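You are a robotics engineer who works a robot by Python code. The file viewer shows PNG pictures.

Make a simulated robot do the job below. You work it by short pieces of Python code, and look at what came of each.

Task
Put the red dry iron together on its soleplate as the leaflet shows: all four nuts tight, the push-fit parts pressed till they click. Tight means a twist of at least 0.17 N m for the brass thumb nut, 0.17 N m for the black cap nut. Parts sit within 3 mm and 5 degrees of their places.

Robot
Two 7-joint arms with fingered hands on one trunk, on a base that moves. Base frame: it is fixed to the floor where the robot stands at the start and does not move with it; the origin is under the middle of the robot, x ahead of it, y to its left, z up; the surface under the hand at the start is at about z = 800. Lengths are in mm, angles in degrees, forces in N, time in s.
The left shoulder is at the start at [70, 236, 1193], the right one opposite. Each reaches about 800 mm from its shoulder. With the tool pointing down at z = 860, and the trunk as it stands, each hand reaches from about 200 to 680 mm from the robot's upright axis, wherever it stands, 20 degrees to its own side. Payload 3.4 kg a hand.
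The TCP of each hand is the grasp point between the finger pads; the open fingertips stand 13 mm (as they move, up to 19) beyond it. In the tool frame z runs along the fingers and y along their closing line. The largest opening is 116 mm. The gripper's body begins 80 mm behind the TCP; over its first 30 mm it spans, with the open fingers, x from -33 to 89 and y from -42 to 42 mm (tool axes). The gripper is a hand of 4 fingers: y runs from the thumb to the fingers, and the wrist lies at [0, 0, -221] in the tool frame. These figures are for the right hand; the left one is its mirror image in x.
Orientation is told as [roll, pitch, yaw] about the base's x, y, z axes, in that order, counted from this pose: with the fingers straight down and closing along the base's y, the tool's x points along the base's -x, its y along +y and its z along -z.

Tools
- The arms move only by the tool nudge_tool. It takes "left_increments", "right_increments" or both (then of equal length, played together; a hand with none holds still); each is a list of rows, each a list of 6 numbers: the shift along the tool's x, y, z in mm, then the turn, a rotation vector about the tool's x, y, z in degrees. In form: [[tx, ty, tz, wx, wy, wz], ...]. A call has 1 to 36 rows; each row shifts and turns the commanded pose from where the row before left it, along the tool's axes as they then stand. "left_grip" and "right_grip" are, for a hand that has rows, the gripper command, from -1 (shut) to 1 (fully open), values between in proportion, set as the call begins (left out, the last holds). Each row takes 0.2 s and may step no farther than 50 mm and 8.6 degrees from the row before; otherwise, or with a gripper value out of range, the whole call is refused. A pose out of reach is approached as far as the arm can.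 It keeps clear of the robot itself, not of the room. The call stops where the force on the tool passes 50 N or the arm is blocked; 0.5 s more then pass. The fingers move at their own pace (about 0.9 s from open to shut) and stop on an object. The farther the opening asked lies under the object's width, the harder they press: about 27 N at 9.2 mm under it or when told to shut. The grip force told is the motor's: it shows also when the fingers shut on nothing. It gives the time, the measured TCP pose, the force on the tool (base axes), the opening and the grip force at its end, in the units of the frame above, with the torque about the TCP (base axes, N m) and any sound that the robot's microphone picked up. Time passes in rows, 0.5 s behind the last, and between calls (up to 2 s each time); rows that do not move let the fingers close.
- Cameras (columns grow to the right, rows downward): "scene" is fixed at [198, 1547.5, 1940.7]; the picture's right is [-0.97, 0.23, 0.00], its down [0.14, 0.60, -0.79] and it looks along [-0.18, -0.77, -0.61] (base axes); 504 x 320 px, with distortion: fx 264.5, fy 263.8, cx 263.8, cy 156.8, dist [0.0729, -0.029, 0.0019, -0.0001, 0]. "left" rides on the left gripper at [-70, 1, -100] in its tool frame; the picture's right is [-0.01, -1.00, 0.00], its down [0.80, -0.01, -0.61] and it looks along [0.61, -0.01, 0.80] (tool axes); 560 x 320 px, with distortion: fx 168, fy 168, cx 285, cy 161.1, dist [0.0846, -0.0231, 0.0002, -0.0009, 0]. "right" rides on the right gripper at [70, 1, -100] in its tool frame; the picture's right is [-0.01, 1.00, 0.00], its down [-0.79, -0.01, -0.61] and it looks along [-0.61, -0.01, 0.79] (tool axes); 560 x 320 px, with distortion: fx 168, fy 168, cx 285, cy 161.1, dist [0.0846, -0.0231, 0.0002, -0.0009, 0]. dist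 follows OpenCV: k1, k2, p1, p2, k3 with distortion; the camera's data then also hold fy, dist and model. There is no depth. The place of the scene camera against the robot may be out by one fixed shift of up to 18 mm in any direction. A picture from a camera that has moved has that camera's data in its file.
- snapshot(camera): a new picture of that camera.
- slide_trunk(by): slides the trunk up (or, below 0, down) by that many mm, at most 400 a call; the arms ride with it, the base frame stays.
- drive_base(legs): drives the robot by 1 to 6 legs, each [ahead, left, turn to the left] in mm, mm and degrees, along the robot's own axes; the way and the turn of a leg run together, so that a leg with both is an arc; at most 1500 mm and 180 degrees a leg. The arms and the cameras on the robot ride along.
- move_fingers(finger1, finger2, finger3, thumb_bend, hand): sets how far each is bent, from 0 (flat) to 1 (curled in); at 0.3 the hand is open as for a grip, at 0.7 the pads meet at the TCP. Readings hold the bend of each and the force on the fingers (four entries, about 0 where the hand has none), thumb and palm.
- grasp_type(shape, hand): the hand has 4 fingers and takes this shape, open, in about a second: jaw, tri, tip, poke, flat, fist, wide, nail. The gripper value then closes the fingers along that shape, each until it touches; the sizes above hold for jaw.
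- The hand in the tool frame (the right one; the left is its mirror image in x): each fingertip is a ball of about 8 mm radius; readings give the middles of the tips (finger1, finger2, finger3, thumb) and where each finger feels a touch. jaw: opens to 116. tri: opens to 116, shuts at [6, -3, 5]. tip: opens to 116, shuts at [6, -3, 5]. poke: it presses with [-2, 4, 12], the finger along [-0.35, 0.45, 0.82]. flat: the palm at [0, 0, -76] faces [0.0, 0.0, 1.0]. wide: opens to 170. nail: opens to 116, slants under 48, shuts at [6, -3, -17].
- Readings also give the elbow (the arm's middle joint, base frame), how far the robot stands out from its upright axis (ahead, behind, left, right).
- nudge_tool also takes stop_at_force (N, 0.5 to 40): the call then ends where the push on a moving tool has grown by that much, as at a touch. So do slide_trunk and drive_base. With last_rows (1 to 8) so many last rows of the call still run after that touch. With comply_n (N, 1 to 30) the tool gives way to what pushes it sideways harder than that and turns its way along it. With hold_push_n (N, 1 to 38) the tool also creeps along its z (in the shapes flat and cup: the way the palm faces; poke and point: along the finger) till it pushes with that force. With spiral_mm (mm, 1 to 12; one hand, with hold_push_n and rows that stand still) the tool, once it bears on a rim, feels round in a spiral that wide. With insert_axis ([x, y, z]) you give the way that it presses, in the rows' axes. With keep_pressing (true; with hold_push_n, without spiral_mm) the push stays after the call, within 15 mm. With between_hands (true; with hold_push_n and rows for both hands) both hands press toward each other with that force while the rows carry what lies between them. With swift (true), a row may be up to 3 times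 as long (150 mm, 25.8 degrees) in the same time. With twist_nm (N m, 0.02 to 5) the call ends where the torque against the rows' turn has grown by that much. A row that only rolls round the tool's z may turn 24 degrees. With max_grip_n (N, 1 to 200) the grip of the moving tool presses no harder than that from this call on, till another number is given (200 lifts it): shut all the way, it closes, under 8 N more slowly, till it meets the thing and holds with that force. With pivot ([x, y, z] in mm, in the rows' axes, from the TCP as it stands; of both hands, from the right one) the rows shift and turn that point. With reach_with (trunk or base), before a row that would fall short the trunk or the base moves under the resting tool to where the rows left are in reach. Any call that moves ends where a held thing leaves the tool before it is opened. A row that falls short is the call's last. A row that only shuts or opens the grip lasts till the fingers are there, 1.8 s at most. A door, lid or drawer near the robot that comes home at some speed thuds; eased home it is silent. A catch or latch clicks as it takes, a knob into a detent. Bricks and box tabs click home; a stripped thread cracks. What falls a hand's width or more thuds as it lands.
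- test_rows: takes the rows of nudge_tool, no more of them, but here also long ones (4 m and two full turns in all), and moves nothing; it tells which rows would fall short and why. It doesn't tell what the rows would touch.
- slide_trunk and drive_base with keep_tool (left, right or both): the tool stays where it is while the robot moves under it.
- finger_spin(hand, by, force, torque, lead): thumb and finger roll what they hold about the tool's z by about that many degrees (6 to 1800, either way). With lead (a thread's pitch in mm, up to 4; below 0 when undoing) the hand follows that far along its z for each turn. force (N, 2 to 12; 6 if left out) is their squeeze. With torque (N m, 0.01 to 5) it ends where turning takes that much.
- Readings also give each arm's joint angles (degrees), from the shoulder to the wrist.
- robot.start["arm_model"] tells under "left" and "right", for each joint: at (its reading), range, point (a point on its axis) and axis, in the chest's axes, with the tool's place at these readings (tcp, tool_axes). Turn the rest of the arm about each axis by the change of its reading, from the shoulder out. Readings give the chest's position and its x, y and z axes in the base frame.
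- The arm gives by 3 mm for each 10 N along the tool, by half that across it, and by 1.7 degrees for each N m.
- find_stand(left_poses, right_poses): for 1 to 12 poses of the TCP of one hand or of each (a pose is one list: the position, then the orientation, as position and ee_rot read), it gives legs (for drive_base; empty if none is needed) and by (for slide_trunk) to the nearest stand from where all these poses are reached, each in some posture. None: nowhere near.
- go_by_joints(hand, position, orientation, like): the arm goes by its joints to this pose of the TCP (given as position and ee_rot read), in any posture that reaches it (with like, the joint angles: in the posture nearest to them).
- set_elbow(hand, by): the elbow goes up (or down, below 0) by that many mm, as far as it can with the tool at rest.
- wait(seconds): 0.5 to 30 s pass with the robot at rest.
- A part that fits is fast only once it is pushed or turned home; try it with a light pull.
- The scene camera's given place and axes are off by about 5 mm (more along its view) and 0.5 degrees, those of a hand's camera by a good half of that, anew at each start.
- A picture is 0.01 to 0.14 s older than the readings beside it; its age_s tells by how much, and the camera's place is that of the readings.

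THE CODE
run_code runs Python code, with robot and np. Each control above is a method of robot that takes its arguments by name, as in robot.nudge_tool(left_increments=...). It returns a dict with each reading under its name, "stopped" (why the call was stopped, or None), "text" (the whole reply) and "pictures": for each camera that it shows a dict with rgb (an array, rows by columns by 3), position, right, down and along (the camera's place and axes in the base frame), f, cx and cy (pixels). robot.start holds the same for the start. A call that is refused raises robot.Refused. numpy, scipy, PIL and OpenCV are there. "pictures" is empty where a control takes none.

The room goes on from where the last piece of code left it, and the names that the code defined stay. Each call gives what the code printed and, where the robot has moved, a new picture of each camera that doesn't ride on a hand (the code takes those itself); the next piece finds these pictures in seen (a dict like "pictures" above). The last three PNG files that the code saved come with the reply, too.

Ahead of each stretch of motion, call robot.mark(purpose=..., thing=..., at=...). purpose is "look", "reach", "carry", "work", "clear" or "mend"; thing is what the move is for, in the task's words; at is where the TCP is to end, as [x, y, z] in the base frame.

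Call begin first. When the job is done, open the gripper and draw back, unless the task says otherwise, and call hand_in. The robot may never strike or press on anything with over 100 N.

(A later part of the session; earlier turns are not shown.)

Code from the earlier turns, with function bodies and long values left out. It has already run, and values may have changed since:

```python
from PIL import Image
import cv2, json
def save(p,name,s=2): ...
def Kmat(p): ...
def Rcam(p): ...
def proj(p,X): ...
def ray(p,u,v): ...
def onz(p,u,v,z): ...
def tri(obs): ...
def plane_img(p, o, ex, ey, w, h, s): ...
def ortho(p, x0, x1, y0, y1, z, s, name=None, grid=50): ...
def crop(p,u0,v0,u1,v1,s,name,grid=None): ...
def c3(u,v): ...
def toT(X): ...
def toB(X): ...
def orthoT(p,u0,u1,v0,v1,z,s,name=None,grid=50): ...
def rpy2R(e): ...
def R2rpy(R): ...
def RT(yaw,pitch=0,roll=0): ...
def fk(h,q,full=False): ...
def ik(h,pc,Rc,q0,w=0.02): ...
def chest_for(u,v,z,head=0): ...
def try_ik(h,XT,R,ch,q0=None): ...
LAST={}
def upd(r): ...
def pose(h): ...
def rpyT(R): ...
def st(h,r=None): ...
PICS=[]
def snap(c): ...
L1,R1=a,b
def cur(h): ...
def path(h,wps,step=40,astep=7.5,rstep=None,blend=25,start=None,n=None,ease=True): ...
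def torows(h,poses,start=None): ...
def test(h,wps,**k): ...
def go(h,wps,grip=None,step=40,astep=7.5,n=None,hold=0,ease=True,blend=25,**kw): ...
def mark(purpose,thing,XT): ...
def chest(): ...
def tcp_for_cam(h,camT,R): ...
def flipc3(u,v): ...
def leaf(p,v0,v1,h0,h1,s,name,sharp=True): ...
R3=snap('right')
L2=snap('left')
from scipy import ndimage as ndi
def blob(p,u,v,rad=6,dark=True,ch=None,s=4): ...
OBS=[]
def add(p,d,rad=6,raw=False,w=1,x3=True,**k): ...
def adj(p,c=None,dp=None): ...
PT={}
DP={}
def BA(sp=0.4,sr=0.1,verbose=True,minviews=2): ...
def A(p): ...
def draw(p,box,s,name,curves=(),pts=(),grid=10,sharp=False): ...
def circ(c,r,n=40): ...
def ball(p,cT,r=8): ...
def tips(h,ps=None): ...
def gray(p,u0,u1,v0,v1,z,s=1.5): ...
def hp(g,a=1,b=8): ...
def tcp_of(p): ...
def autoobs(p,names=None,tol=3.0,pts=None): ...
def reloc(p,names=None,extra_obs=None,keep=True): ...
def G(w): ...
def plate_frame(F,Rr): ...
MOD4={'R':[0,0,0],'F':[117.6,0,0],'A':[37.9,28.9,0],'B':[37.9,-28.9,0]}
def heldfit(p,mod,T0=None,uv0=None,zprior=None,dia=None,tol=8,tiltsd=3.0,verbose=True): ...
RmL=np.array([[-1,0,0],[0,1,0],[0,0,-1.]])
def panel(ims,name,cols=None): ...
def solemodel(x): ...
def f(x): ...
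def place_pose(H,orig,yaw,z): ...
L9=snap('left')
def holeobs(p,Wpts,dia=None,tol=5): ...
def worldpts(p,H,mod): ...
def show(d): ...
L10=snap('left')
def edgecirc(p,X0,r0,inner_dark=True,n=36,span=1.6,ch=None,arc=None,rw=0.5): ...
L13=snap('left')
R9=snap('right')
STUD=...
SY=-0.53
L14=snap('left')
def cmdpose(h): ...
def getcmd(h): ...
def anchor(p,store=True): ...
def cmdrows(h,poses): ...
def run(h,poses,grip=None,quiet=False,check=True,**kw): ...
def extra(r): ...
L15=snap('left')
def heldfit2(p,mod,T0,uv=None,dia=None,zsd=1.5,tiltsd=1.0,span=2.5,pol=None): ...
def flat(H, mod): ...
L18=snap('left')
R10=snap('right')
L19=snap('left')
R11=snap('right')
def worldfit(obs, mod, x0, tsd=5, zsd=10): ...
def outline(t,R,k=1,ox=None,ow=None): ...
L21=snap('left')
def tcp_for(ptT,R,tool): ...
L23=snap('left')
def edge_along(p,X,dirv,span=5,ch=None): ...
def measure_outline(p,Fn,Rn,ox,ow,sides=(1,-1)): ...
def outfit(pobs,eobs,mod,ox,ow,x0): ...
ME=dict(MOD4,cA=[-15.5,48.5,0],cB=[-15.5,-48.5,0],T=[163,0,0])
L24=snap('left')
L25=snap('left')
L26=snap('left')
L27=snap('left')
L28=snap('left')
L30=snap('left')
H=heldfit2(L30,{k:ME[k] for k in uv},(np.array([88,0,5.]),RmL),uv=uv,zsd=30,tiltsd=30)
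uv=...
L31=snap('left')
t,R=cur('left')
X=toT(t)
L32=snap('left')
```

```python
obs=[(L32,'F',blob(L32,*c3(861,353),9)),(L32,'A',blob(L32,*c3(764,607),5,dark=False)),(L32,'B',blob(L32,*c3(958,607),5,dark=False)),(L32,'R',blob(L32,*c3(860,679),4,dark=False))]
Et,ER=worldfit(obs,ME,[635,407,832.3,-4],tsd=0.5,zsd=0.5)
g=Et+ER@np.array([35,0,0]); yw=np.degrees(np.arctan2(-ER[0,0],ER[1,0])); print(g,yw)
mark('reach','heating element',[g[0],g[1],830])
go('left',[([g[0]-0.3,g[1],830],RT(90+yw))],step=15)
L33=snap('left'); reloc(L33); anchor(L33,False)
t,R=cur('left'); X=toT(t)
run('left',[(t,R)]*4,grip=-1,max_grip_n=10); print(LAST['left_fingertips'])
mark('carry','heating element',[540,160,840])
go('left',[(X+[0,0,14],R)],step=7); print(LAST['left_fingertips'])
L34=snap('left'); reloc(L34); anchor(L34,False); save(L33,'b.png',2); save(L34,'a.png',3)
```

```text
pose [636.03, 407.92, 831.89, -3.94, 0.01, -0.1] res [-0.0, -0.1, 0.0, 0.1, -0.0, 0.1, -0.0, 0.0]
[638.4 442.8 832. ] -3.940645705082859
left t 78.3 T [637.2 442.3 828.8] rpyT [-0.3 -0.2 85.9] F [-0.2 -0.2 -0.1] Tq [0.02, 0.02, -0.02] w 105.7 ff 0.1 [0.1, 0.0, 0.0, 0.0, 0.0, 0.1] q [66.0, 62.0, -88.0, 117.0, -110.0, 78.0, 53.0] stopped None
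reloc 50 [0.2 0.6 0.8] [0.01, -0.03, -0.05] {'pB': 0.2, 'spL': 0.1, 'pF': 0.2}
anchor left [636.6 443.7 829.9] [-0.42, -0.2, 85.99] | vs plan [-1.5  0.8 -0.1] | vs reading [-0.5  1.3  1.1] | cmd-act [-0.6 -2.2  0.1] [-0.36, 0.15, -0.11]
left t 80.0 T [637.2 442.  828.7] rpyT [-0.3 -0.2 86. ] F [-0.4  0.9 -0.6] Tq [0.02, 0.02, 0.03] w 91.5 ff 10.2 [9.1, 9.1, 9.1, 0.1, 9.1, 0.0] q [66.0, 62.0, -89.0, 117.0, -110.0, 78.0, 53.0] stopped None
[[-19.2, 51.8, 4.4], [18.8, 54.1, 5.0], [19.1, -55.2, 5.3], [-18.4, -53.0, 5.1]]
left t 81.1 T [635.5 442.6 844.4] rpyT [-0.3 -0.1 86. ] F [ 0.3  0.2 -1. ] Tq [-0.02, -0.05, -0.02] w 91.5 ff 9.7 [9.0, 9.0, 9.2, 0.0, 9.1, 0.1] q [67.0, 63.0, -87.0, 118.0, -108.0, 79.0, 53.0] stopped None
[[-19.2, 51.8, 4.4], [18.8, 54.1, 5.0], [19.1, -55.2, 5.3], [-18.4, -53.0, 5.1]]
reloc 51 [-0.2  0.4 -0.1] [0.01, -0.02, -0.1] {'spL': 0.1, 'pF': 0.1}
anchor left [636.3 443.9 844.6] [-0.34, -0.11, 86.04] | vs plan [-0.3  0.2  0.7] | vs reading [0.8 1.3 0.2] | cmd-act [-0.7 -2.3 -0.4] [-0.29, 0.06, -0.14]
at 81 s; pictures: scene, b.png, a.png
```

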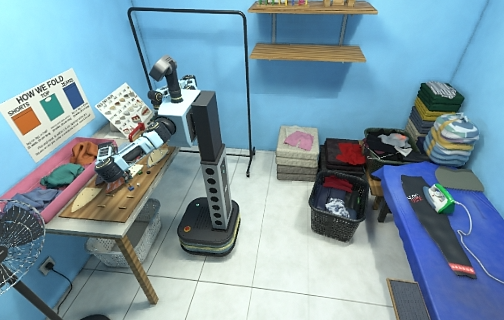

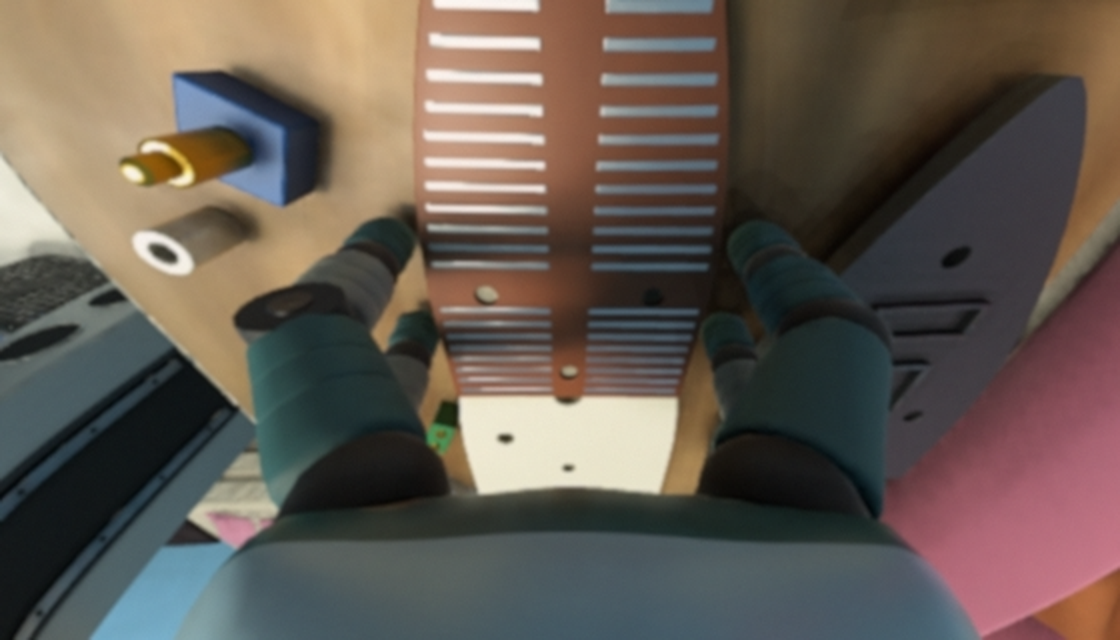

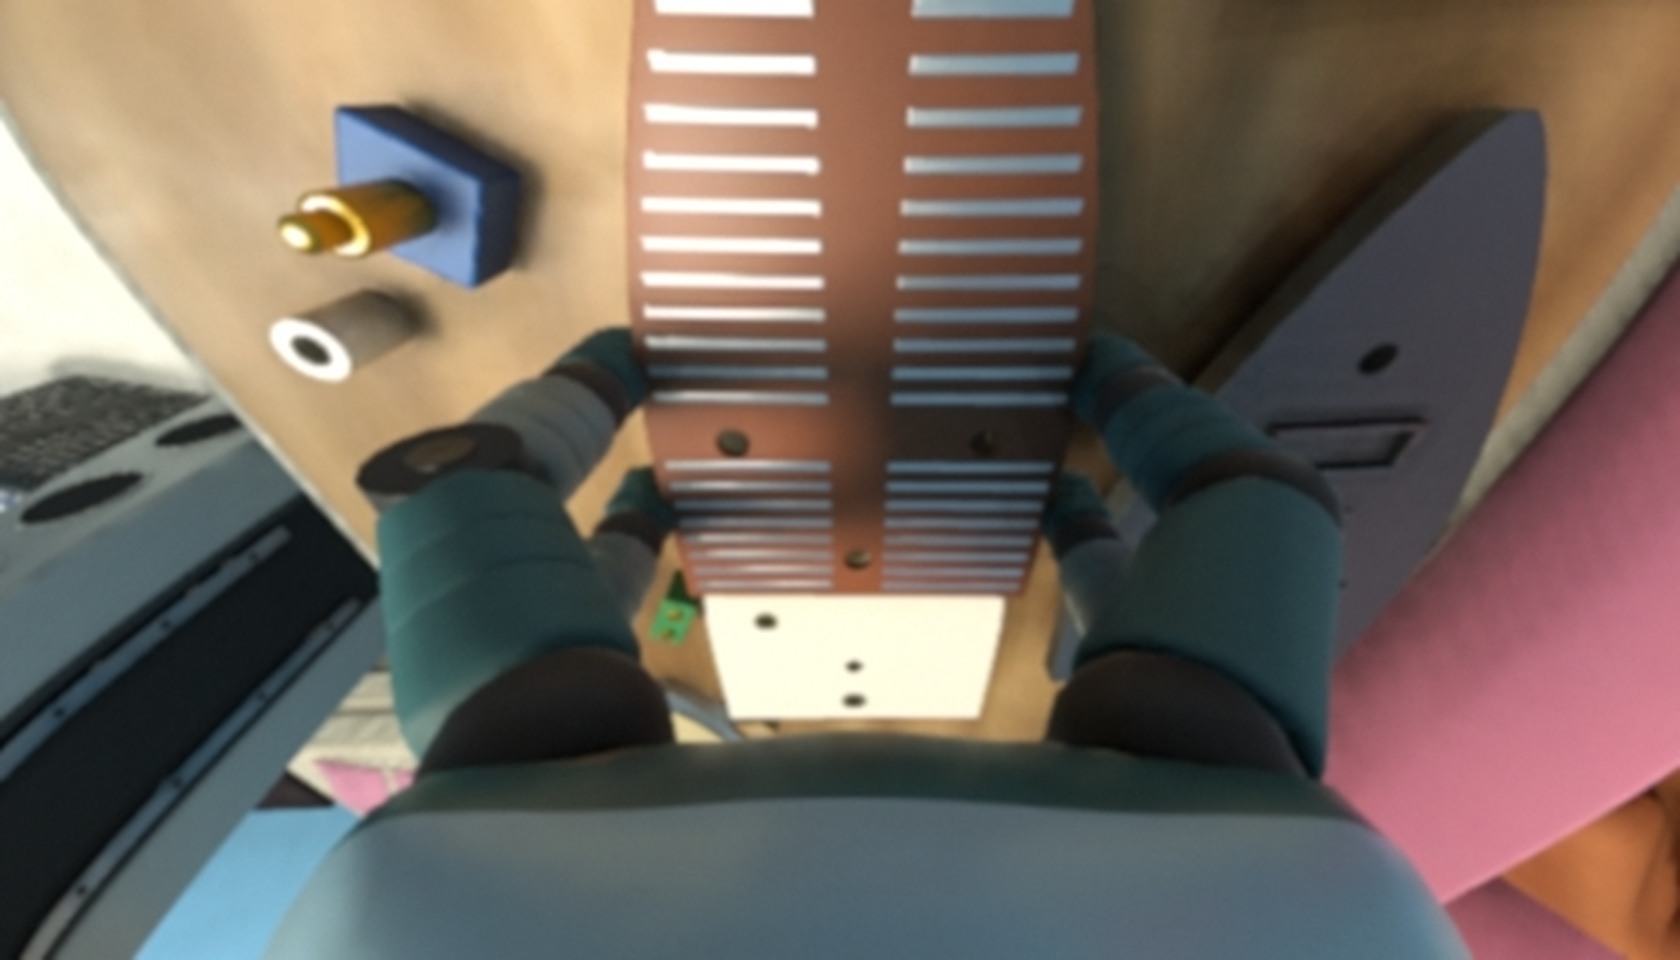

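```python
uv={'A':blob(L34,*c3(732,442),8),'B':c3(985,442),'R':c3(857,558),'cA':c3(692,594),'cB':c3(1021,594)}
H=heldfit2(L34,{k:ME[k] for k in uv},(np.array([35.7,0,-2.]),RmL),uv=uv,zsd=1,tiltsd=1)
X,R=place_pose(flat(H,MOD4),STUD['R'],SY,886); print(X,rpyT(R))
t,R0_=cur('left'); X0=toT(t)
go('left',[(X0+[-5,-10,30],R0_,20),([590,330,900],R,35),([550,220,900],R,35),([X[0],X[1]+20,897],R,30),(X,R,15)],hold=1)
L35=snap('left'); reloc(L35); anchor(L35); R16=snap('right'); reloc(R16); print(LAST['left_fingertips'])
save(L35,'a.png',3); crop(R16,230,140,345,280,8,'b.png',10)
```

```text
held: d [-1.11, -0.6, -1.47, -0.47, -1.25, -0.08] res [0.0, -0.2, -0.3, 0.7, 0.2, -0.3, -0.1, 0.2, 0.1, -0.0] {'A': [-3.3, 28.3, -4.5], 'B': [-3.3, -29.5, -4.1], 'R': [34.6, -0.6, -3.5], 'cA': [50.2, 47.9, -3.5], 'cB': [50.0, -49.1, -2.7]}
[538.6 158.6 881.5] [ 0.   0.  89.4]
left t 84.0 T [537.6 158.1 879.3] rpyT [ 0.1 -0.1 89.6] F [-0.7  0.7 -0.8] Tq [-0.01, -0.0, -0.01] w 91.5 ff 10.2 [9.1, 8.8, 8.9, 0.0, 8.9, 0.0] q [68.0, 9.0, -90.0, 110.0, -111.0, 94.0, 100.0] stopped None
no features
anchor left [540.  159.7 881.5] [0.14, -0.21, 89.61] | vs plan [1.4 1.1 0.1] | vs reading [2.4 1.6 2.2] | cmd-act [-1.4 -1.  -0.3] [-0.19, -0.13, -0.24]
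reloc 53 [-0.5 -0.4 -1.6] [-0.03, 0.1, 0.03] {'spR': 0.1, 'nut2': 0.2, 'nut1': 0.2}
[[-19.2, 51.8, 4.4], [18.8, 54.1, 5.0], [19.1, -55.2, 5.3], [-18.4, -53.0, 5.1]]
at 84 s; pictures: scene, a.png, b.png
```

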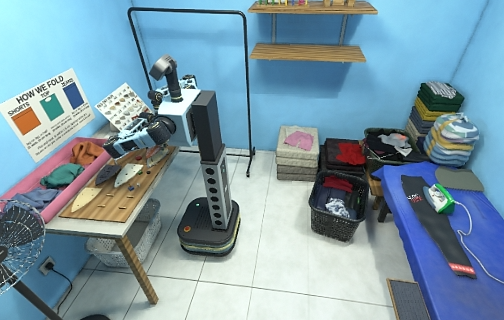

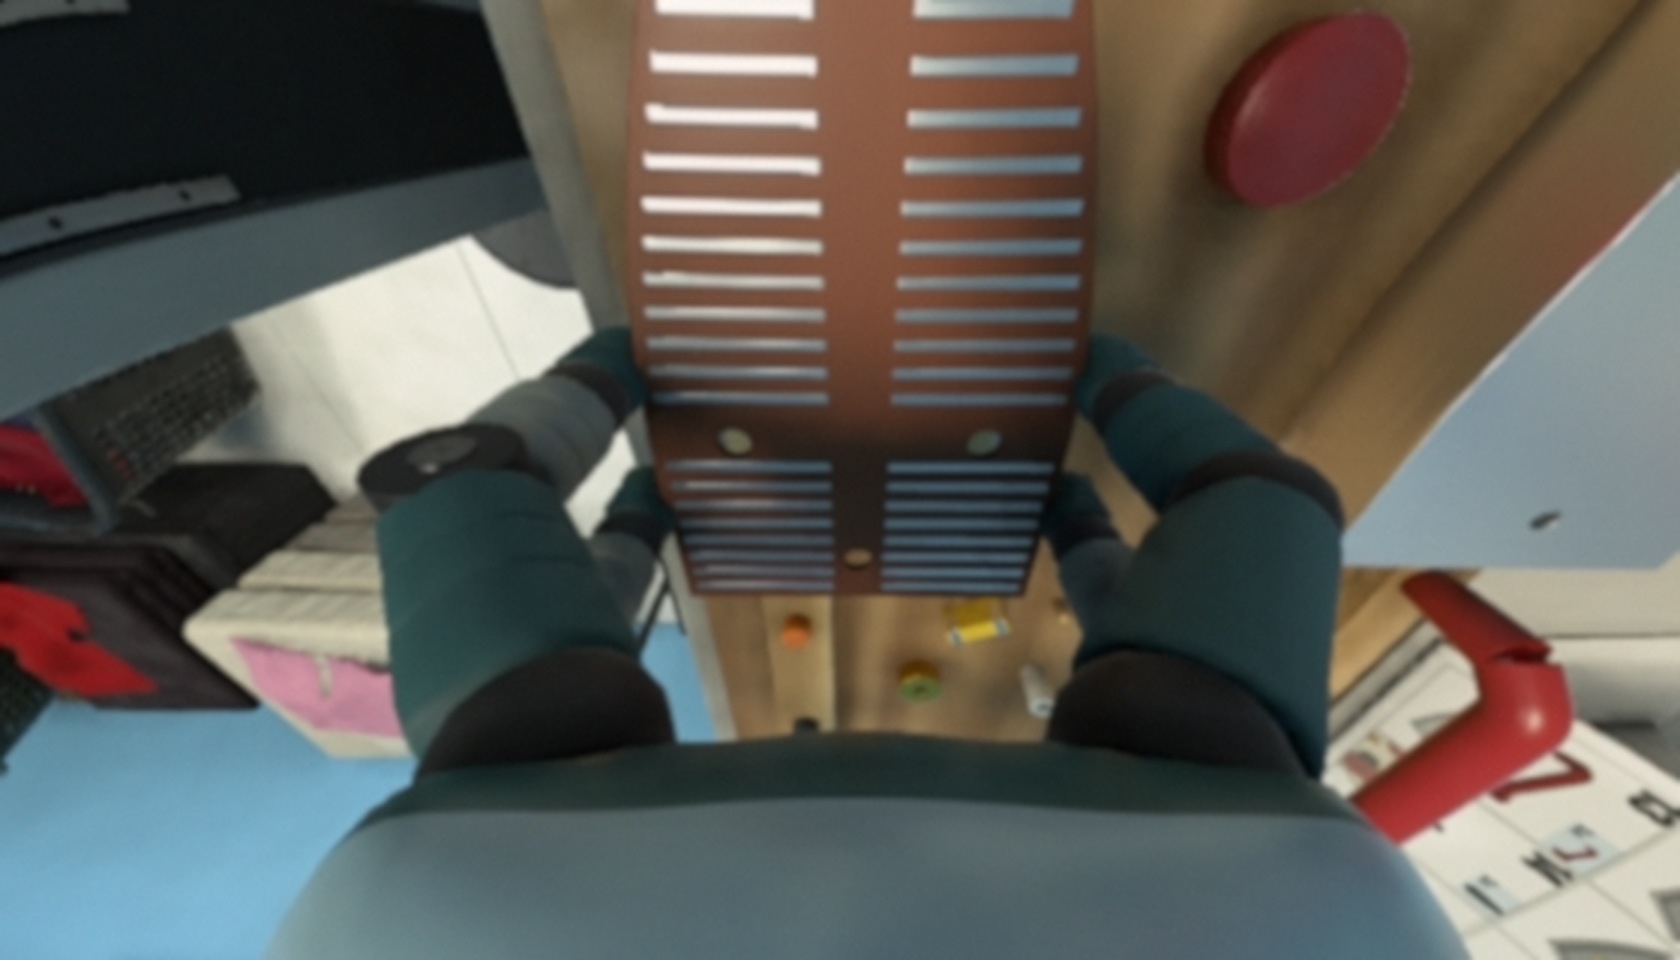

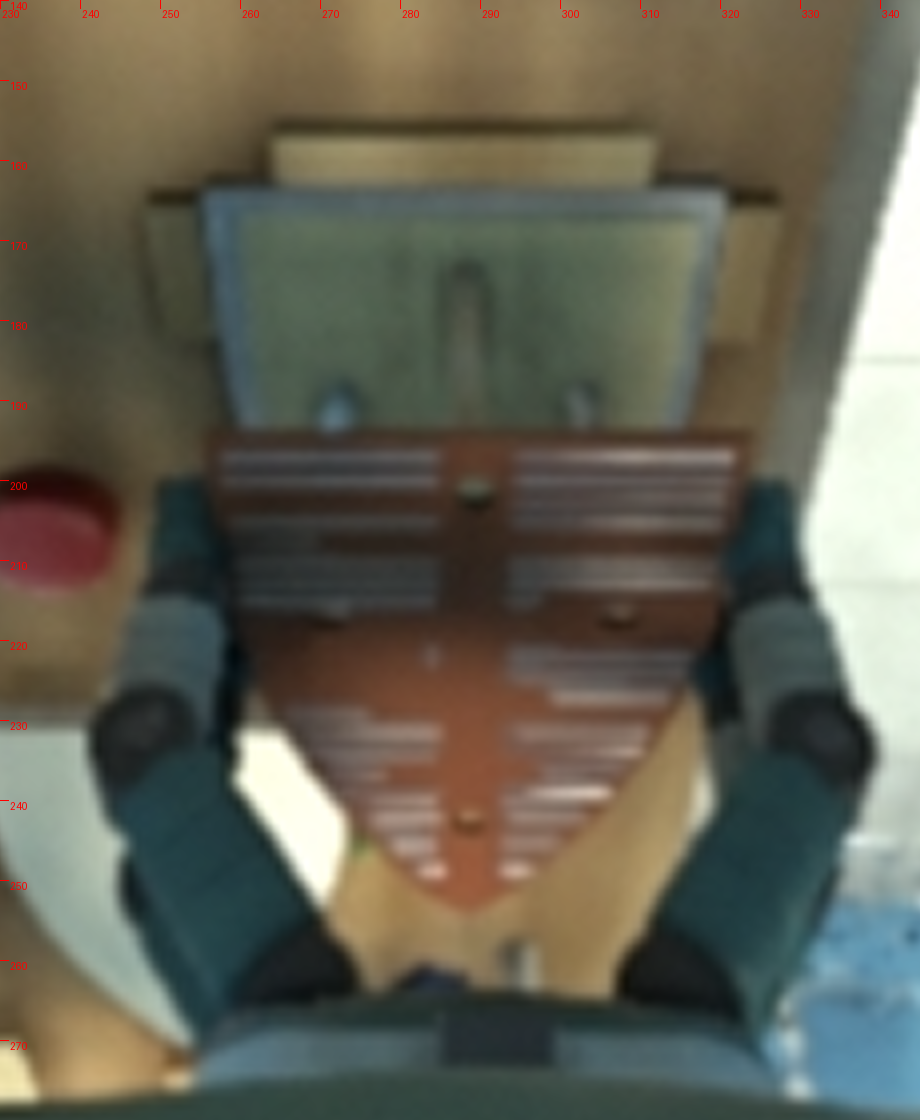

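```python
def colcent(p,u,v,rad,fn,thr,s=4):
    a=p['rgb'].astype(np.float32); g=fn(a); n=int(rad*s); uu,vv=np.meshgrid(u+np.arange(-n,n+1)/s,v+np.arange(-n,n+1)/s)
    w=cv2.remap(g.astype(np.float32),uu.astype(np.float32),vv.astype(np.float32),cv2.INTER_LINEAR,borderMode=cv2.BORDER_REPLICATE)
    m=w>thr; lab,k=ndi.label(m)
    if k==0: return None
    i=np.argmax(ndi.sum(m,lab,range(1,k+1)))+1; m=ndi.binary_fill_holes(lab==i)
    if m[0].any() or m[-1].any() or m[:,0].any() or m[:,-1].any(): return None
    return float(uu[m].mean()),float(vv[m].mean())
red=lambda a:(a[...,0]-a[...,1])/(a[...,0]+a[...,1]+20)
def sil(p,c,r,z0,z1):
    pts=np.r_[circ([c[0],c[1],z0],r,60),circ([c[0],c[1],z1],r,60)]; uv=proj(A(p),toB(pts)).astype(np.float32)
    return cv2.convexHull(uv)[:,0].astype(float)
def polycent(h):
    m=cv2.moments(h.astype(np.float32)); return np.array([m['m10'],m['m01']])/m['m00'],m['m00']
def redmask(p,X,r,thr):
    uv=proj(A(p),toB(X)); rad=np.linalg.norm(proj(A(p),toB(circ(X,r)))-uv,axis=1).max()*1.5+3
    return colcent(p,*uv,rad,red,thr)
for p in (L1,R1,R3,R9,L9,L13,L35,L18):
    print(p['id'],redmask(p,[643,213,822],19,0.27),redmask(p,[512,11,826],6,0.25))
panel([crop(L35,250,190,365,245,7,None,10),crop(L13,250,200,365,255,7,None,10)],'a.png',1)
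crop(R16,262,188,316,258,16,'b.png',5)
```

```text
0 (391.8234723540183, 94.82441123104833) (449.50618327661687, 149.821001788657)
1 (350.74118291534273, 57.19477228855176) None
5 (236.04970780110443, 206.54430954487603) None
24 (236.12451582766695, 205.72027777691892) (309.05483513994403, 115.11452442974486)
15 (407.8500445416932, 85.67177042079867) (265.37288619191685, 218.92499897686528)
23 (414.4606527926567, 91.53179011643591) (266.5002437658573, 226.2328849479981)
52 (434.84287097811995, 35.63413965270586) (265.07877190448175, 209.34847886682323)
29 (314.546879957523, 217.32300418493128) None
at 84 s; pictures: a.png, b.png
```

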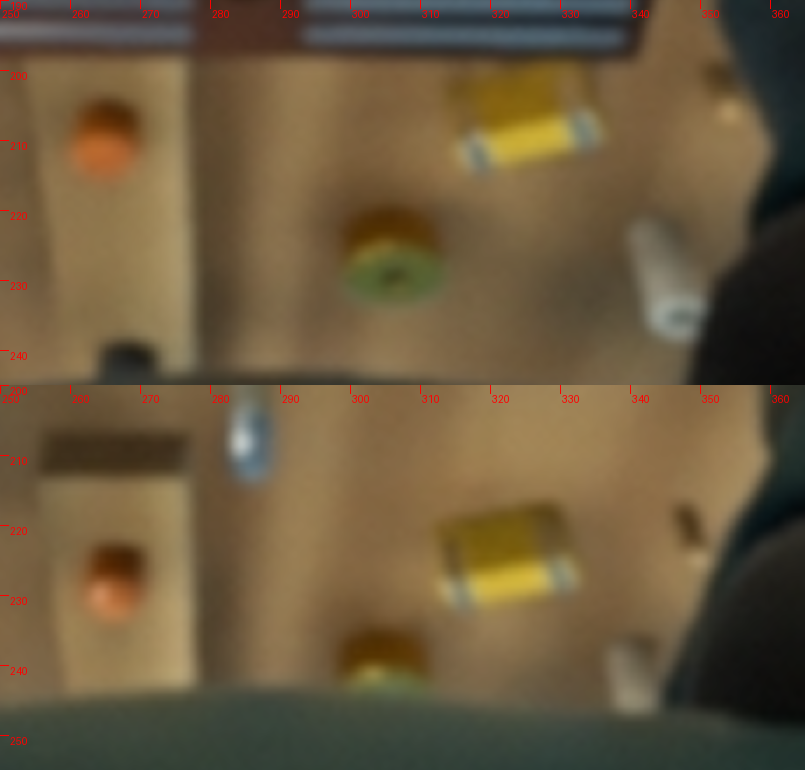

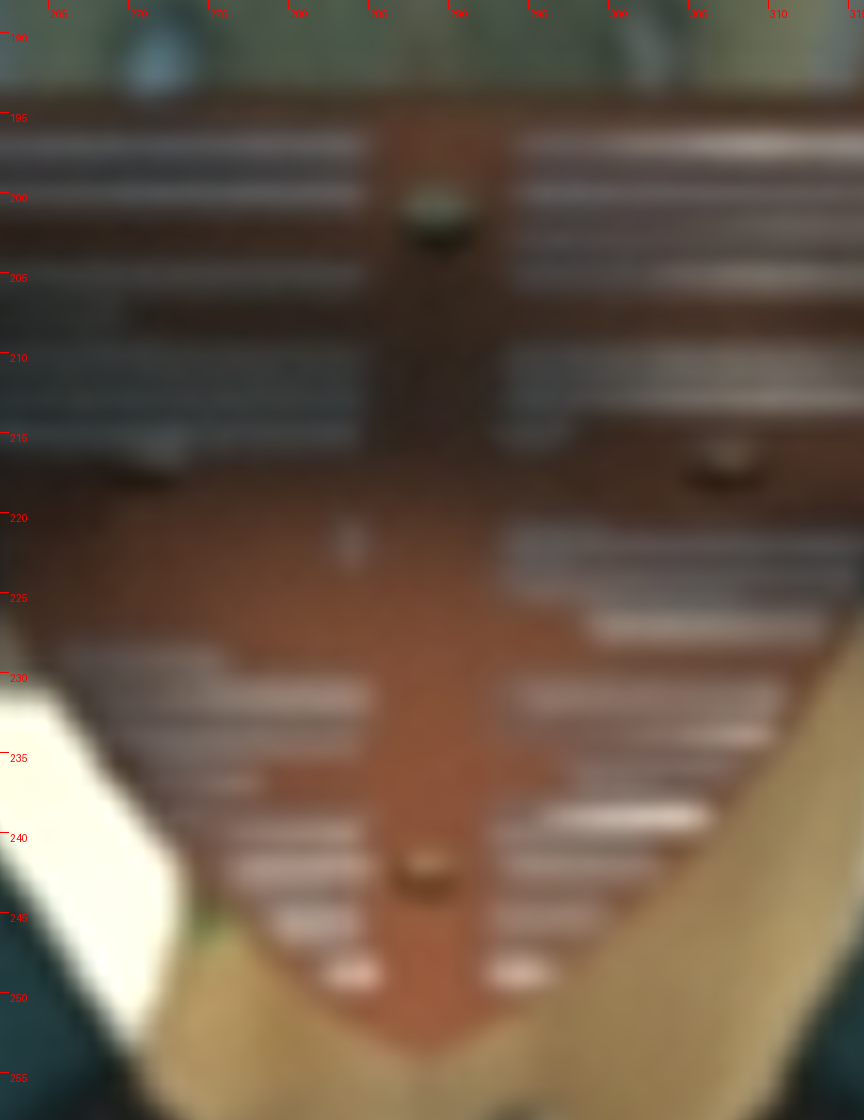

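```python
def addlm(p):
    d={}
    c=redmask(p,PT.get('dial',[643,213,822]),19,0.27)
    if c: d['dial']=c
    if p['cam']=='left':
        c=redmask(p,PT.get('lamp',[512,11,826]),6,0.25)
        if c: d['lamp']=c
    add(p,d,raw=True,x3=False,w=0.6); return d
for p in (L1,R1,R3,R9,L9,L10,L13,L35,R16): addlm(p)
add(L35,dict(nut2=(306.2,229.4),spR=(347.2,235.2),cR=blob(L35,*c3(1545,520),8)),raw=True,x3=False,w=0.7)
add(L13,dict(sF=(288.2,79.3),sR=(285.8,212.7),sA=(257.6,159.7),sB=(315.9,160.4)),raw=True,x3=False)
add(R9,dict(sF=(287.6,240.0),sR=(288.3,198.5),sA=(303.5,198.6),sB=(272.1,197.7)),raw=True,x3=False)
add(L35,dict(hR=c3(858,557),hA=blob(L35,*c3(736,441),7,dark=False),hB=blob(L35,*c3(984,442),7,dark=False)),raw=True,x3=False)
add(R16,dict(hR=(289.3,201.6),hA=(307.3,216.9),hB=(271.2,216.8)),raw=True,x3=False)
# drop views of things that have since been moved or that were badly located
bad={L23['id'],L24['id'],L25['id'],L26['id'],L18['id'],L19['id'],R10['id'],R11['id']}
OBS[:]=[o for o in OBS if not(o[0] in bad or (o[1][0]=='t' and o[0]>=L18['id']))]
keep={o[0] for o in OBS if sum(x[0]==o[0] for x in OBS)>=4}|{L9['id'],L10['id']}
keep-={p['id'] for p in PICS if p['cam']=='right' and p['id']>R3['id']}-{R9['id'],R16['id']}
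OBS[:]=[o for o in OBS if o[0] in keep]; print(sorted(keep))
import time; t0=time.time(); BA(sp=0.7,sr=0.1,verbose=False); print(time.time()-t0)
for p in (L13,R9,L35,R16): print(p['id'],toT(DP[p['id']][:3]),np.round(DP[p['id']][3:],2).tolist(),{o[1]:np.round(proj(A(p),toB(PT[o[1]]))-o[2:4],1).tolist() for o in OBS if o[0]==p['id']})
print(show({k:PT[k] for k in('sR','sF','sA','sB','hR','hA','hB','dial','lamp','nut1','nut2','spR','spL','cF','cR','cC','pF','pA','pB','m2R','m2A','m2B')}))
print('F',toT(onz(A(R16),288.6,242.6,PT['hA'][2]+.3)))
```

```text
[0, 1, 4, 5, 6, 7, 8, 9, 10, 11, 13, 15, 17, 23, 24, 25, 26, 28, 52, 53]
CAL L [-0.48, 4.02, 0.16, -0.12, 0.0, -0.19] sd [0.76, 1.47, 1.69, 0.1, 0.09, 0.08]
CAL R [-0.0, 0.72, 4.12, -0.0, -0.07, -0.1] sd [0.68, 1.41, 1.78, 0.1, 0.09, 0.1]
3.9479892253875732
23 [-0.2 -0.1 -0.1] [-0.03, 0.04, 0.07] {'cR': [0.0, -0.0], 'cC': [0.1, -0.1], 'dial': [-0.3, 0.3], 'lamp': [-0.1, 0.1], 'sF': [0.0, 0.0], 'sR': [0.1, -0.0], 'sA': [0.1, -0.0], 'sB': [-0.1, -0.0]}
24 [ 0.3 -0.2  0.2] [0.03, -0.03, -0.05] {'spR': [0.0, 0.0], 'nut2': [-0.1, -0.0], 'nut1': [0.1, -0.2], 'dial': [-0.4, 0.4], 'sF': [0.0, -0.0], 'sR': [0.1, -0.0], 'sA': [0.1, 0.0], 'sB': [-0.2, 0.0]}
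52 [-1.4 -1.2 -0.5] [-0.01, 0.05, -0.02] {'dial': [-0.1, 0.2], 'lamp': [0.2, -0.3], 'nut2': [0.0, -0.0], 'spR': [0.1, 0.1], 'cR': [-0.0, -0.0], 'hR': [0.0, -0.0], 'hA': [-0.1, 0.0], 'hB': [0.0, 0.0]}
53 [-0.1 -0.2 -1.1] [-0.0, 0.05, -0.05] {'spR': [0.1, 0.0], 'nut2': [-0.0, -0.2], 'nut1': [0.2, -0.0], 'dial': [-0.5, 0.4], 'hR': [0.1, -0.0], 'hA': [-0.3, -0.0], 'hB': [0.0, -0.0]}
{'sR': [539.2, 124.1, 878.6], 'sF': [539.9, 242.5, 879.4], 'sA': [511.0, 163.3, 845.9], 'sB': [568.4, 162.2, 844.7], 'hR': [538.2, 123.6, 884.5], 'hA': [509.5, 161.4, 884.3], 'hB': [567.2, 161.5, 884.1], 'dial': [649.5, 218.2, 819.1], 'lamp': [507.8, 11.6, 824.4], 'nut1': [718.7, 42.8, 827.7], 'nut2': [573.2, -38.3, 826.7], 'spR': [638.5, -38.8, 835.1], 'spL': [517.6, 469.5, 835.8], 'cF': [756.0, 231.1, 853.4], 'cR': [755.1, 112.5, 853.2], 'cC': [755.4, 172.6, 852.9], 'pF': [757.5, 451.4, 832.4], 'pA': [727.8, 371.6, 832.3], 'pB': [785.8, 371.4, 832.6], 'm2R': [759.1, 533.5, 825.2], 'm2A': [730.4, 571.6, 825.2], 'm2B': [788.2, 571.2, 825.2]}
F [538.7 240.9 884.6]
at 84 s; pictures: none, as the robot has not moved
```

```python
STUD={k:PT['s'+k].copy() for k in 'RFAB'}
anchor(L35)
t,R=cur('left'); X=toT(t)
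go('left',[(X+[1.1,0.9,-1.5],R)],n=2)
L36=snap('left'); R17=snap('right')
def shift(p0,p1,box,ch=None):
    g=[(p['rgb'].astype(np.float32).mean(2) if ch is None else ch(p['rgb'].astype(np.float32))) for p in(p0,p1)]
    u0,v0,u1,v1=box; T=g[0][v0:v1,u0:u1].copy(); W=np.array([[1,0,u0],[0,1,v0]],np.float32)
    try: cc,W=cv2.findTransformECC(T,g[1],W,cv2.MOTION_TRANSLATION,(3,100,1e-5),None,1)
    except Exception as e: return np.array([np.nan,np.nan])
    return np.array([W[0,2]-u0,W[1,2]-v0],float)
def relocL(p,extra={}):
    e=addlm(p) ; e.update(extra); reloc(p,extra_obs=e)
def track(p0,p1,names,r=6):
    o={x[1]:np.array(x[2:4]) for x in OBS if x[0]==p0['id']}; out={}
    for n in names:
        u,v=np.round(o[n]).astype(int); out[n]=tuple(o[n]+shift(p0,p1,(u-r,v-r,u+r+1,v+r+1)))
    return out
relocL(L36,track(L35,L36,['nut2','spR','cR'])); relocL(R17); anchor(L36)
hl=track(L35,L36,['hR','hA','hB']); hr=track(R16,R17,['hR','hA','hB'],4)
for n in hl: print(n,toT(tri([(A(L36),*hl[n]),(A(R17),*hr[n])])[0]),'stud',STUD[n[1]])
print('F',toT(onz(A(R17),*(np.array([288.6,242.6])+shift(R16,R17,(280,238,297,252))),883)),STUD['F'])
```

```text
anchor left [538.5 158.5 881.1] [0.18, -0.18, 89.59] | vs plan [-1.5 -1.2 -0.4] | vs reading [0.9 0.4 1.8] | cmd-act [0.1 0.2 0.1] [-0.16, -0.18, -0.22]
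left t 84.8 T [540.1 157.8 880.5] rpyT [ 0.1  0.  89.6] F [-0.2 -0.5 -0.6] Tq [-0.0, 0.01, 0.01] w 91.5 ff 10.3 [9.1, 8.8, 8.9, 0.0, 9.0, 0.0] q [68.0, 9.0, -90.0, 110.0, -111.0, 94.0, 99.0] stopped None
reloc 54 [-1.4 -0.8  0.2] [0.01, 0.05, -0.05] {'cR': 0.2, 'dial': 0.1, 'lamp': 0.3, 'nut2': 0.1, 'spR': 0.8}
reloc 55 [-0.2 -0.3 -0.6] [0.01, 0.05, -0.04] {'spR': 0.1, 'nut2': 0.2, 'nut1': 0.3, 'dial': 0.4}
anchor left [540.5 158.9 880. ] [0.16, -0.16, 89.64] | vs plan [ 0.8 -0.5  0.3] | vs reading [ 0.4  1.1 -0.5] | cmd-act [-0.9  0.9 -0. ] [-0.17, -0.15, -0.27]
hR [540.1 124.4 883.8] stud [539.2 124.1 878.6]
hA [507.2 163.1 886.2] stud [511.  163.3 845.9]
hB [570.3 161.9 883. ] stud [568.4 162.2 844.7]
F [540.7 238.8 883. ] [539.9 242.5 879.4]
at 85 s; pictures: scene
```

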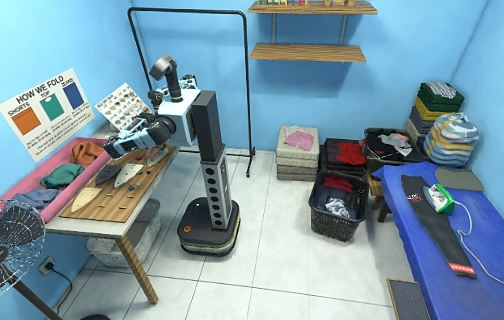

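```python
t,R=cur('left'); X=toT(t)
go('left',[(X+[-0.5,0.2,-0.5],R,1),(X+[-0.5,0.2,-11],R,1.5)],stop_at_force=4,ease=False,blend=0)
L37=snap('left'); R18=snap('right'); relocL(L37); anchor(L37)
save(L37,'a.png',3); crop(R18,230,140,345,280,8,'b.png',10)
```

```text
left t 86.7 T [540.1 160.  869.4] rpyT [ 0.1  0.  89.5] F [-0.5  0.4 -0.2] Tq [0.02, -0.05, -0.01] w 91.5 ff 10.1 [9.0, 8.9, 8.9, 0.0, 9.0, 0.0] q [68.0, 9.0, -91.0, 109.0, -112.0, 93.0, 99.0] stopped None
reloc 56 [ 0.  -0.3  0.1] [-0.0, 0.1, -0.01] {'cR': 0.2, 'dial': 0.1, 'lamp': 0.4}
anchor left [539.8 160.  869.8] [0.14, 0.03, 89.64] | vs plan [-0.2  0.9  0.8] | vs reading [-0.3 -0.   0.4] | cmd-act [-0.8 -0.1 -1.1] [0.04, -0.14, -0.27]
at 87 s; pictures: scene, a.png, b.png
```

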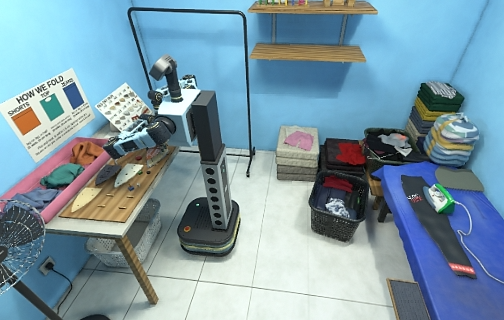

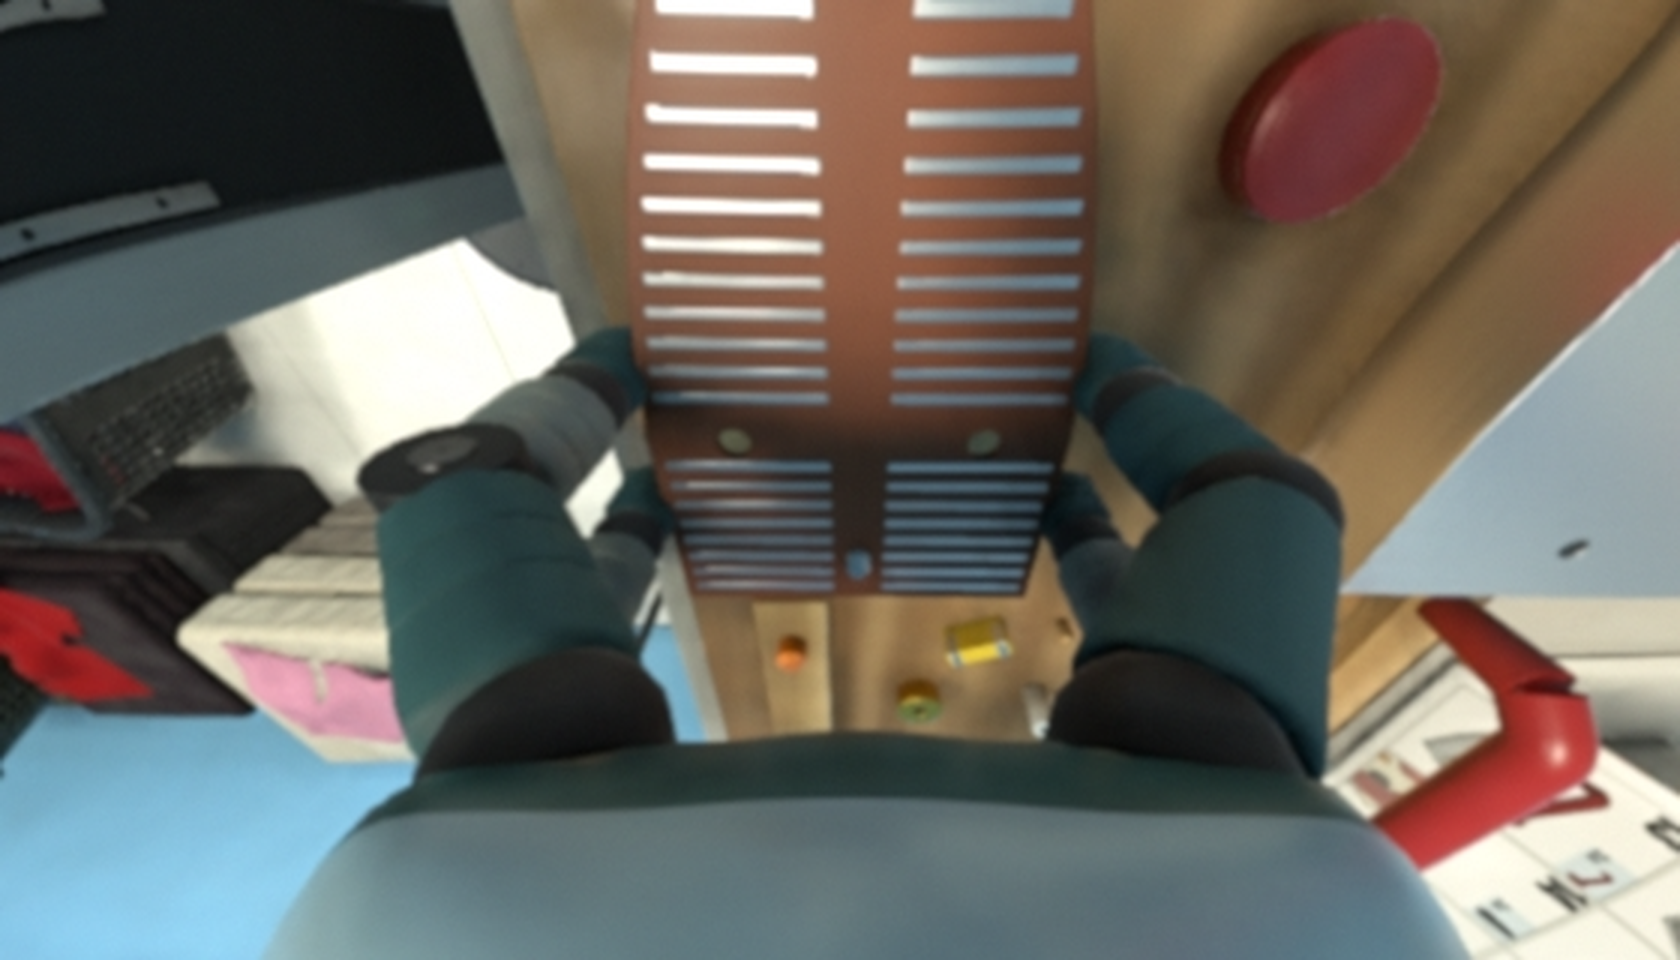

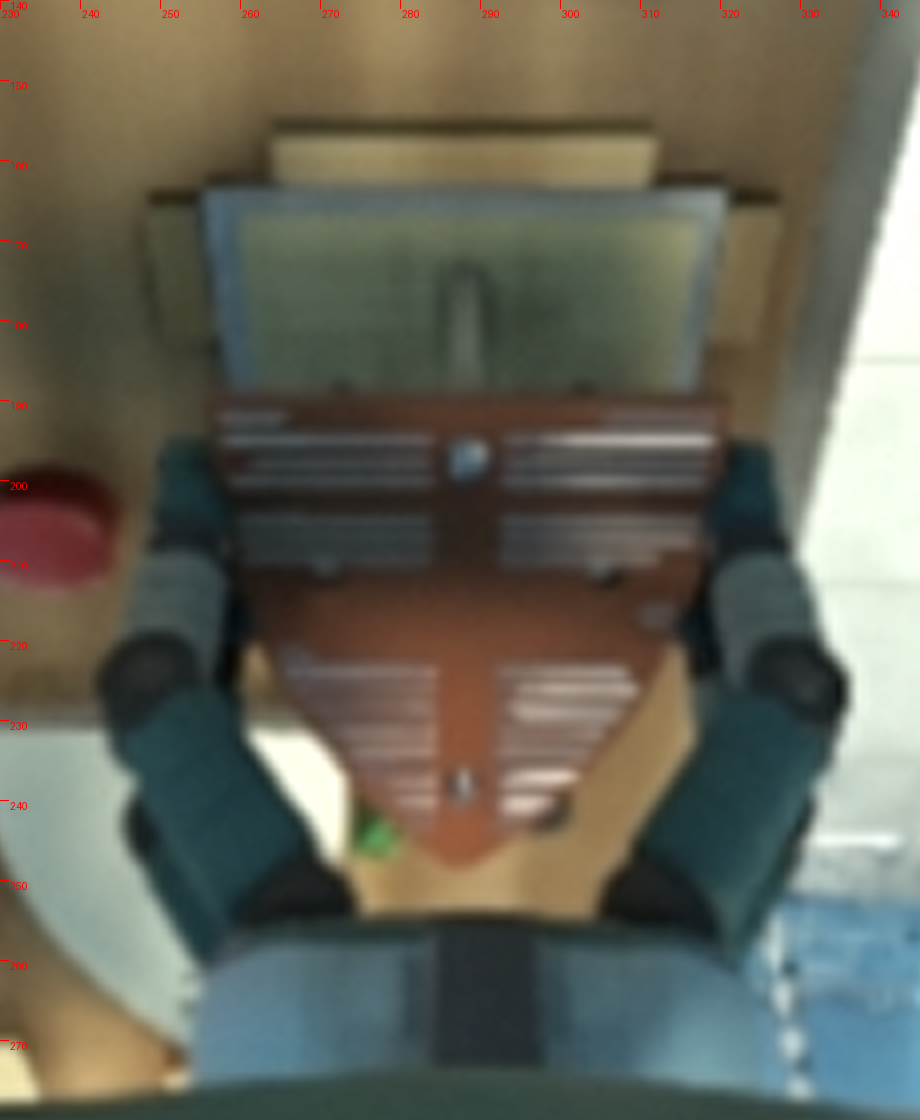

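```python
t,R=cur('left'); X=toT(t)
go('left',[([X[0],X[1],850],R,5),([X[0],X[1],836],R,3)],stop_at_force=4,ease=False,blend=0)
L38=snap('left'); relocL(L38); anchor(L38); save(L38,'a.png',2)
# tub's near wall: rays in the u-z plane from two views
def uz(p,uv):
    q=A(p); d=toT(ray(q,*c3(*uv))); o=toT(q['position']); return o[[0,2]],d[[0,2]]
def x2(a,b):
    k=np.linalg.solve(np.c_[a[1],-b[1]],b[0]-a[0]); return a[0]+k[0]*a[1]
print('rim',x2(uz(R1,(1000,533)),uz(L2,(1640,150))),x2(uz(R1,(1000,533)),uz(L18,(1680,550))))
print('foot',x2(uz(R1,(1000,470)),uz(L2,(1448,300))), x2(uz(R1,(1000,470)),uz(L18,(1300,600))))
im=Image.fromarray(L2['rgb']).resize((1120,640),Image.LANCZOS); panel([im,Image.fromarray(R1['rgb']).resize((1120,640),Image.LANCZOS)],'b.png',1)
```

```text
left t 89.0 T [538.2 160.9 834. ] rpyT [ 0.1 -0.1 89.4] F [ 2.  -0.5 -0.1] Tq [-0.0, 0.01, -0.07] w 93.5 ff 10.0 [9.5, 9.1, 9.1, 0.1, 10.2, 0.0] q [65.0, 10.0, -94.0, 107.0, -116.0, 89.0, 98.0] stopped None
reloc 58 [-0.6 -0.6  0.1] [-0.06, 0.04, -0.01] {'nut1': 0.3, 'dial': 0.1, 'lamp': 0.2}
anchor left [539.3 160.7 835.1] [0.08, -0.12, 89.52] | vs plan [-0.5  0.8 -0.9] | vs reading [ 1.2 -0.2  1.1] | cmd-act [-0.3 -0.9 -0.1] [-0.12, -0.08, -0.15]
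rim [802.3 930.1] [839.3 890. ]
foot [940.1 679.5] [853.5 800. ]
at 89 s; pictures: scene, a.png, b.png
```

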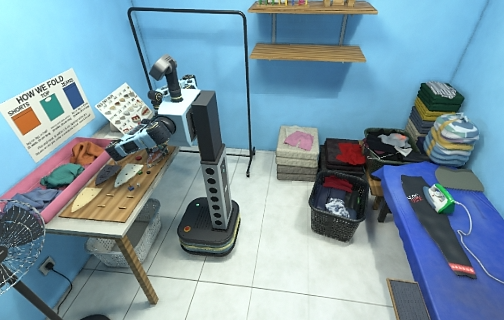

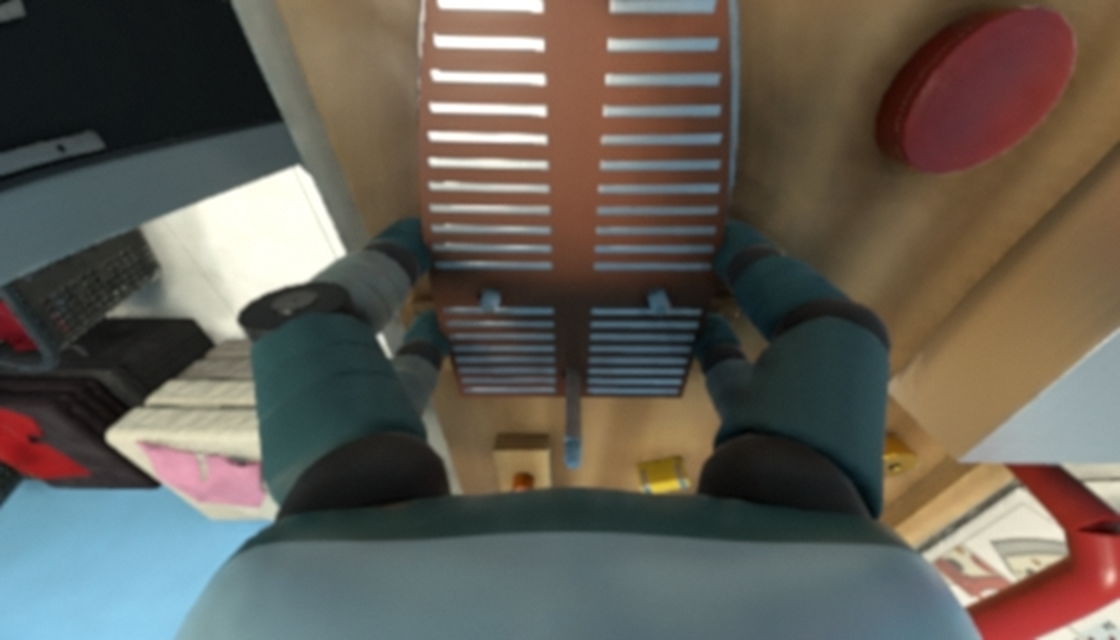

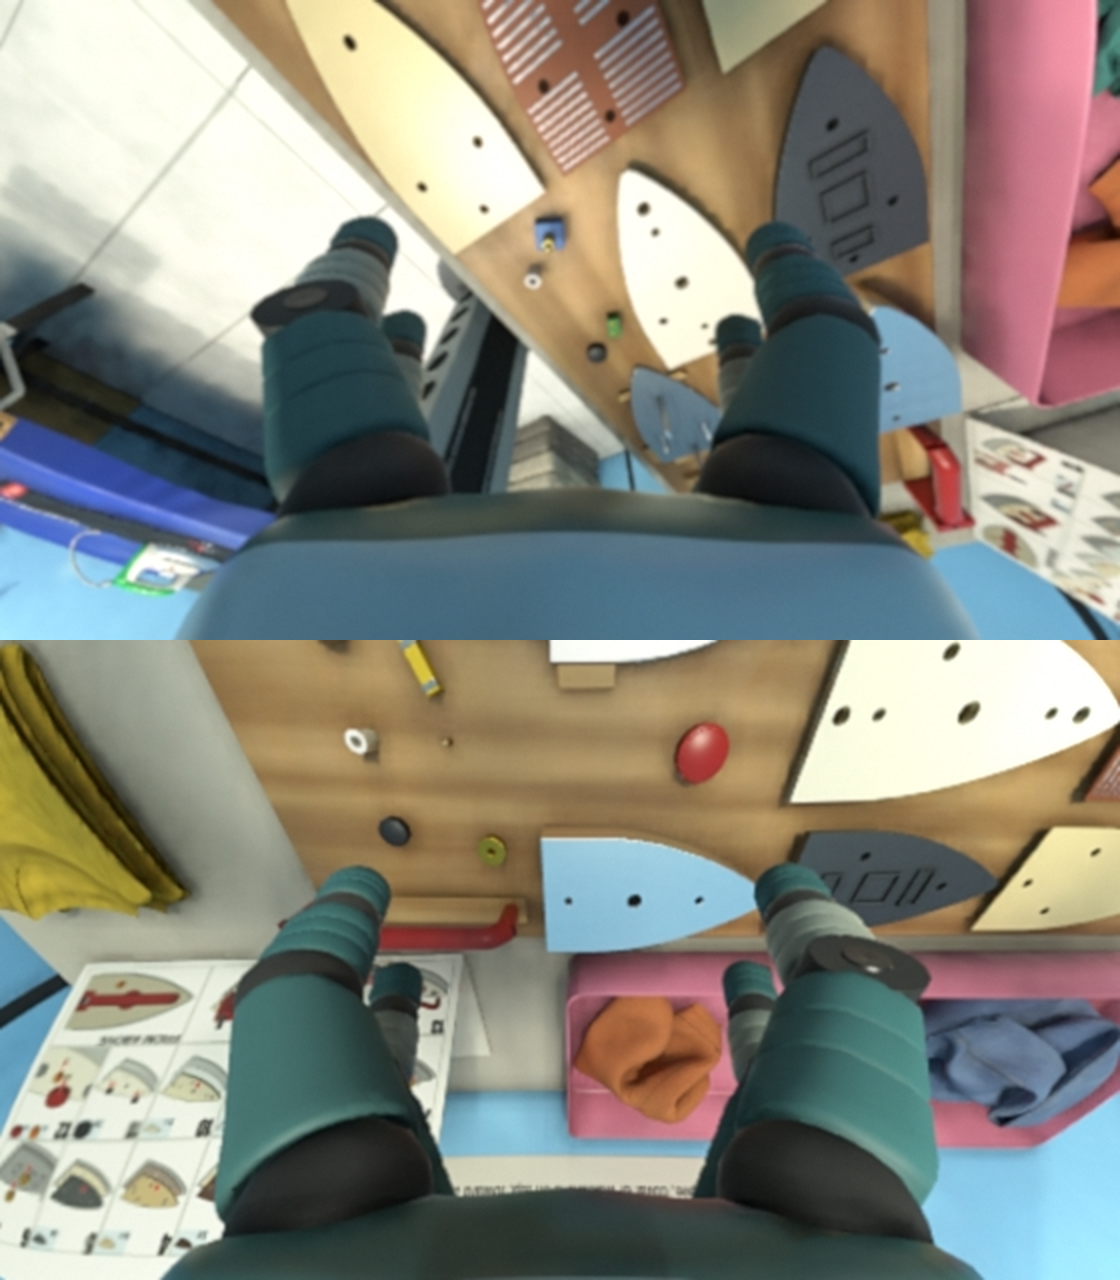

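```python
for p,uv in [(L14,(1440,880)),(L14,(1670,750)),(L15,(1470,945)),(L26,(1420,865)),(L27,(1480,950))]: print(p['id'],x2(uz(R1,(1000,533)),uz(p,uv)))
for p,uv in [(L14,(1340,640)),(L15,(1345,690)),(L21,(1290,660))]: print('foot',p['id'],x2(uz(R1,(1000,470)),uz(p,uv)))
t,R=cur('left'); X=toT(t)
mark('clear','heating element',[545,200,905])
go('left',[(X,R),(X,R),(X+[0,0,30],R,15),([545,200,900],R,30)],grip=G(108),ease=False,blend=0,n=8)
L39=snap('left'); relocL(L39); anchor(L39); save(L39,'a.png',3)
R19=snap('right'); relocL(R19); crop(R19,230,140,345,280,8,'b.png',10)
```

```text
25 [846.1 882.7]
25 [846.6 882.2]
26 [846.6 882.1]
42 [835.1 894.6]
43 [849.  879.5]
foot 25 [846.  810.5]
foot 26 [851.  803.5]
foot 34 [853.3 800.2]
left t 91.2 T [544.6 199.6 899.6] rpyT [ 0.1  0.  89.5] F [-0.5  0.  -0.6] Tq [-0.02, 0.03, 0.01] w 110.1 ff 0.0 [0.0, 0.0, 0.1, 0.0, 0.0, 0.1] q [70.0, 18.0, -87.0, 118.0, -108.0, 96.0, 98.0] stopped None
reloc 59 [-0.5 -0.6  0.1] [-0.03, 0.07, -0.07] {'cR': 0.1, 'cC': 0.1, 'dial': 0.4, 'lamp': 0.4}
anchor left [545.3 199.5 900.1] [0.1, -0.09, 89.58] | vs plan [ 0.3 -0.5  0.1] | vs reading [ 0.7 -0.1  0.5] | cmd-act [-0.3 -0.6 -0.5] [-0.08, -0.1, -0.21]
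reloc 60 [-0.3 -0.4 -0.3] [0.02, 0.05, -0.02] {'spR': 0.1, 'nut2': 0.1, 'nut1': 0.4, 'dial': 2.4}
at 91 s; pictures: scene, a.png, b.png
```

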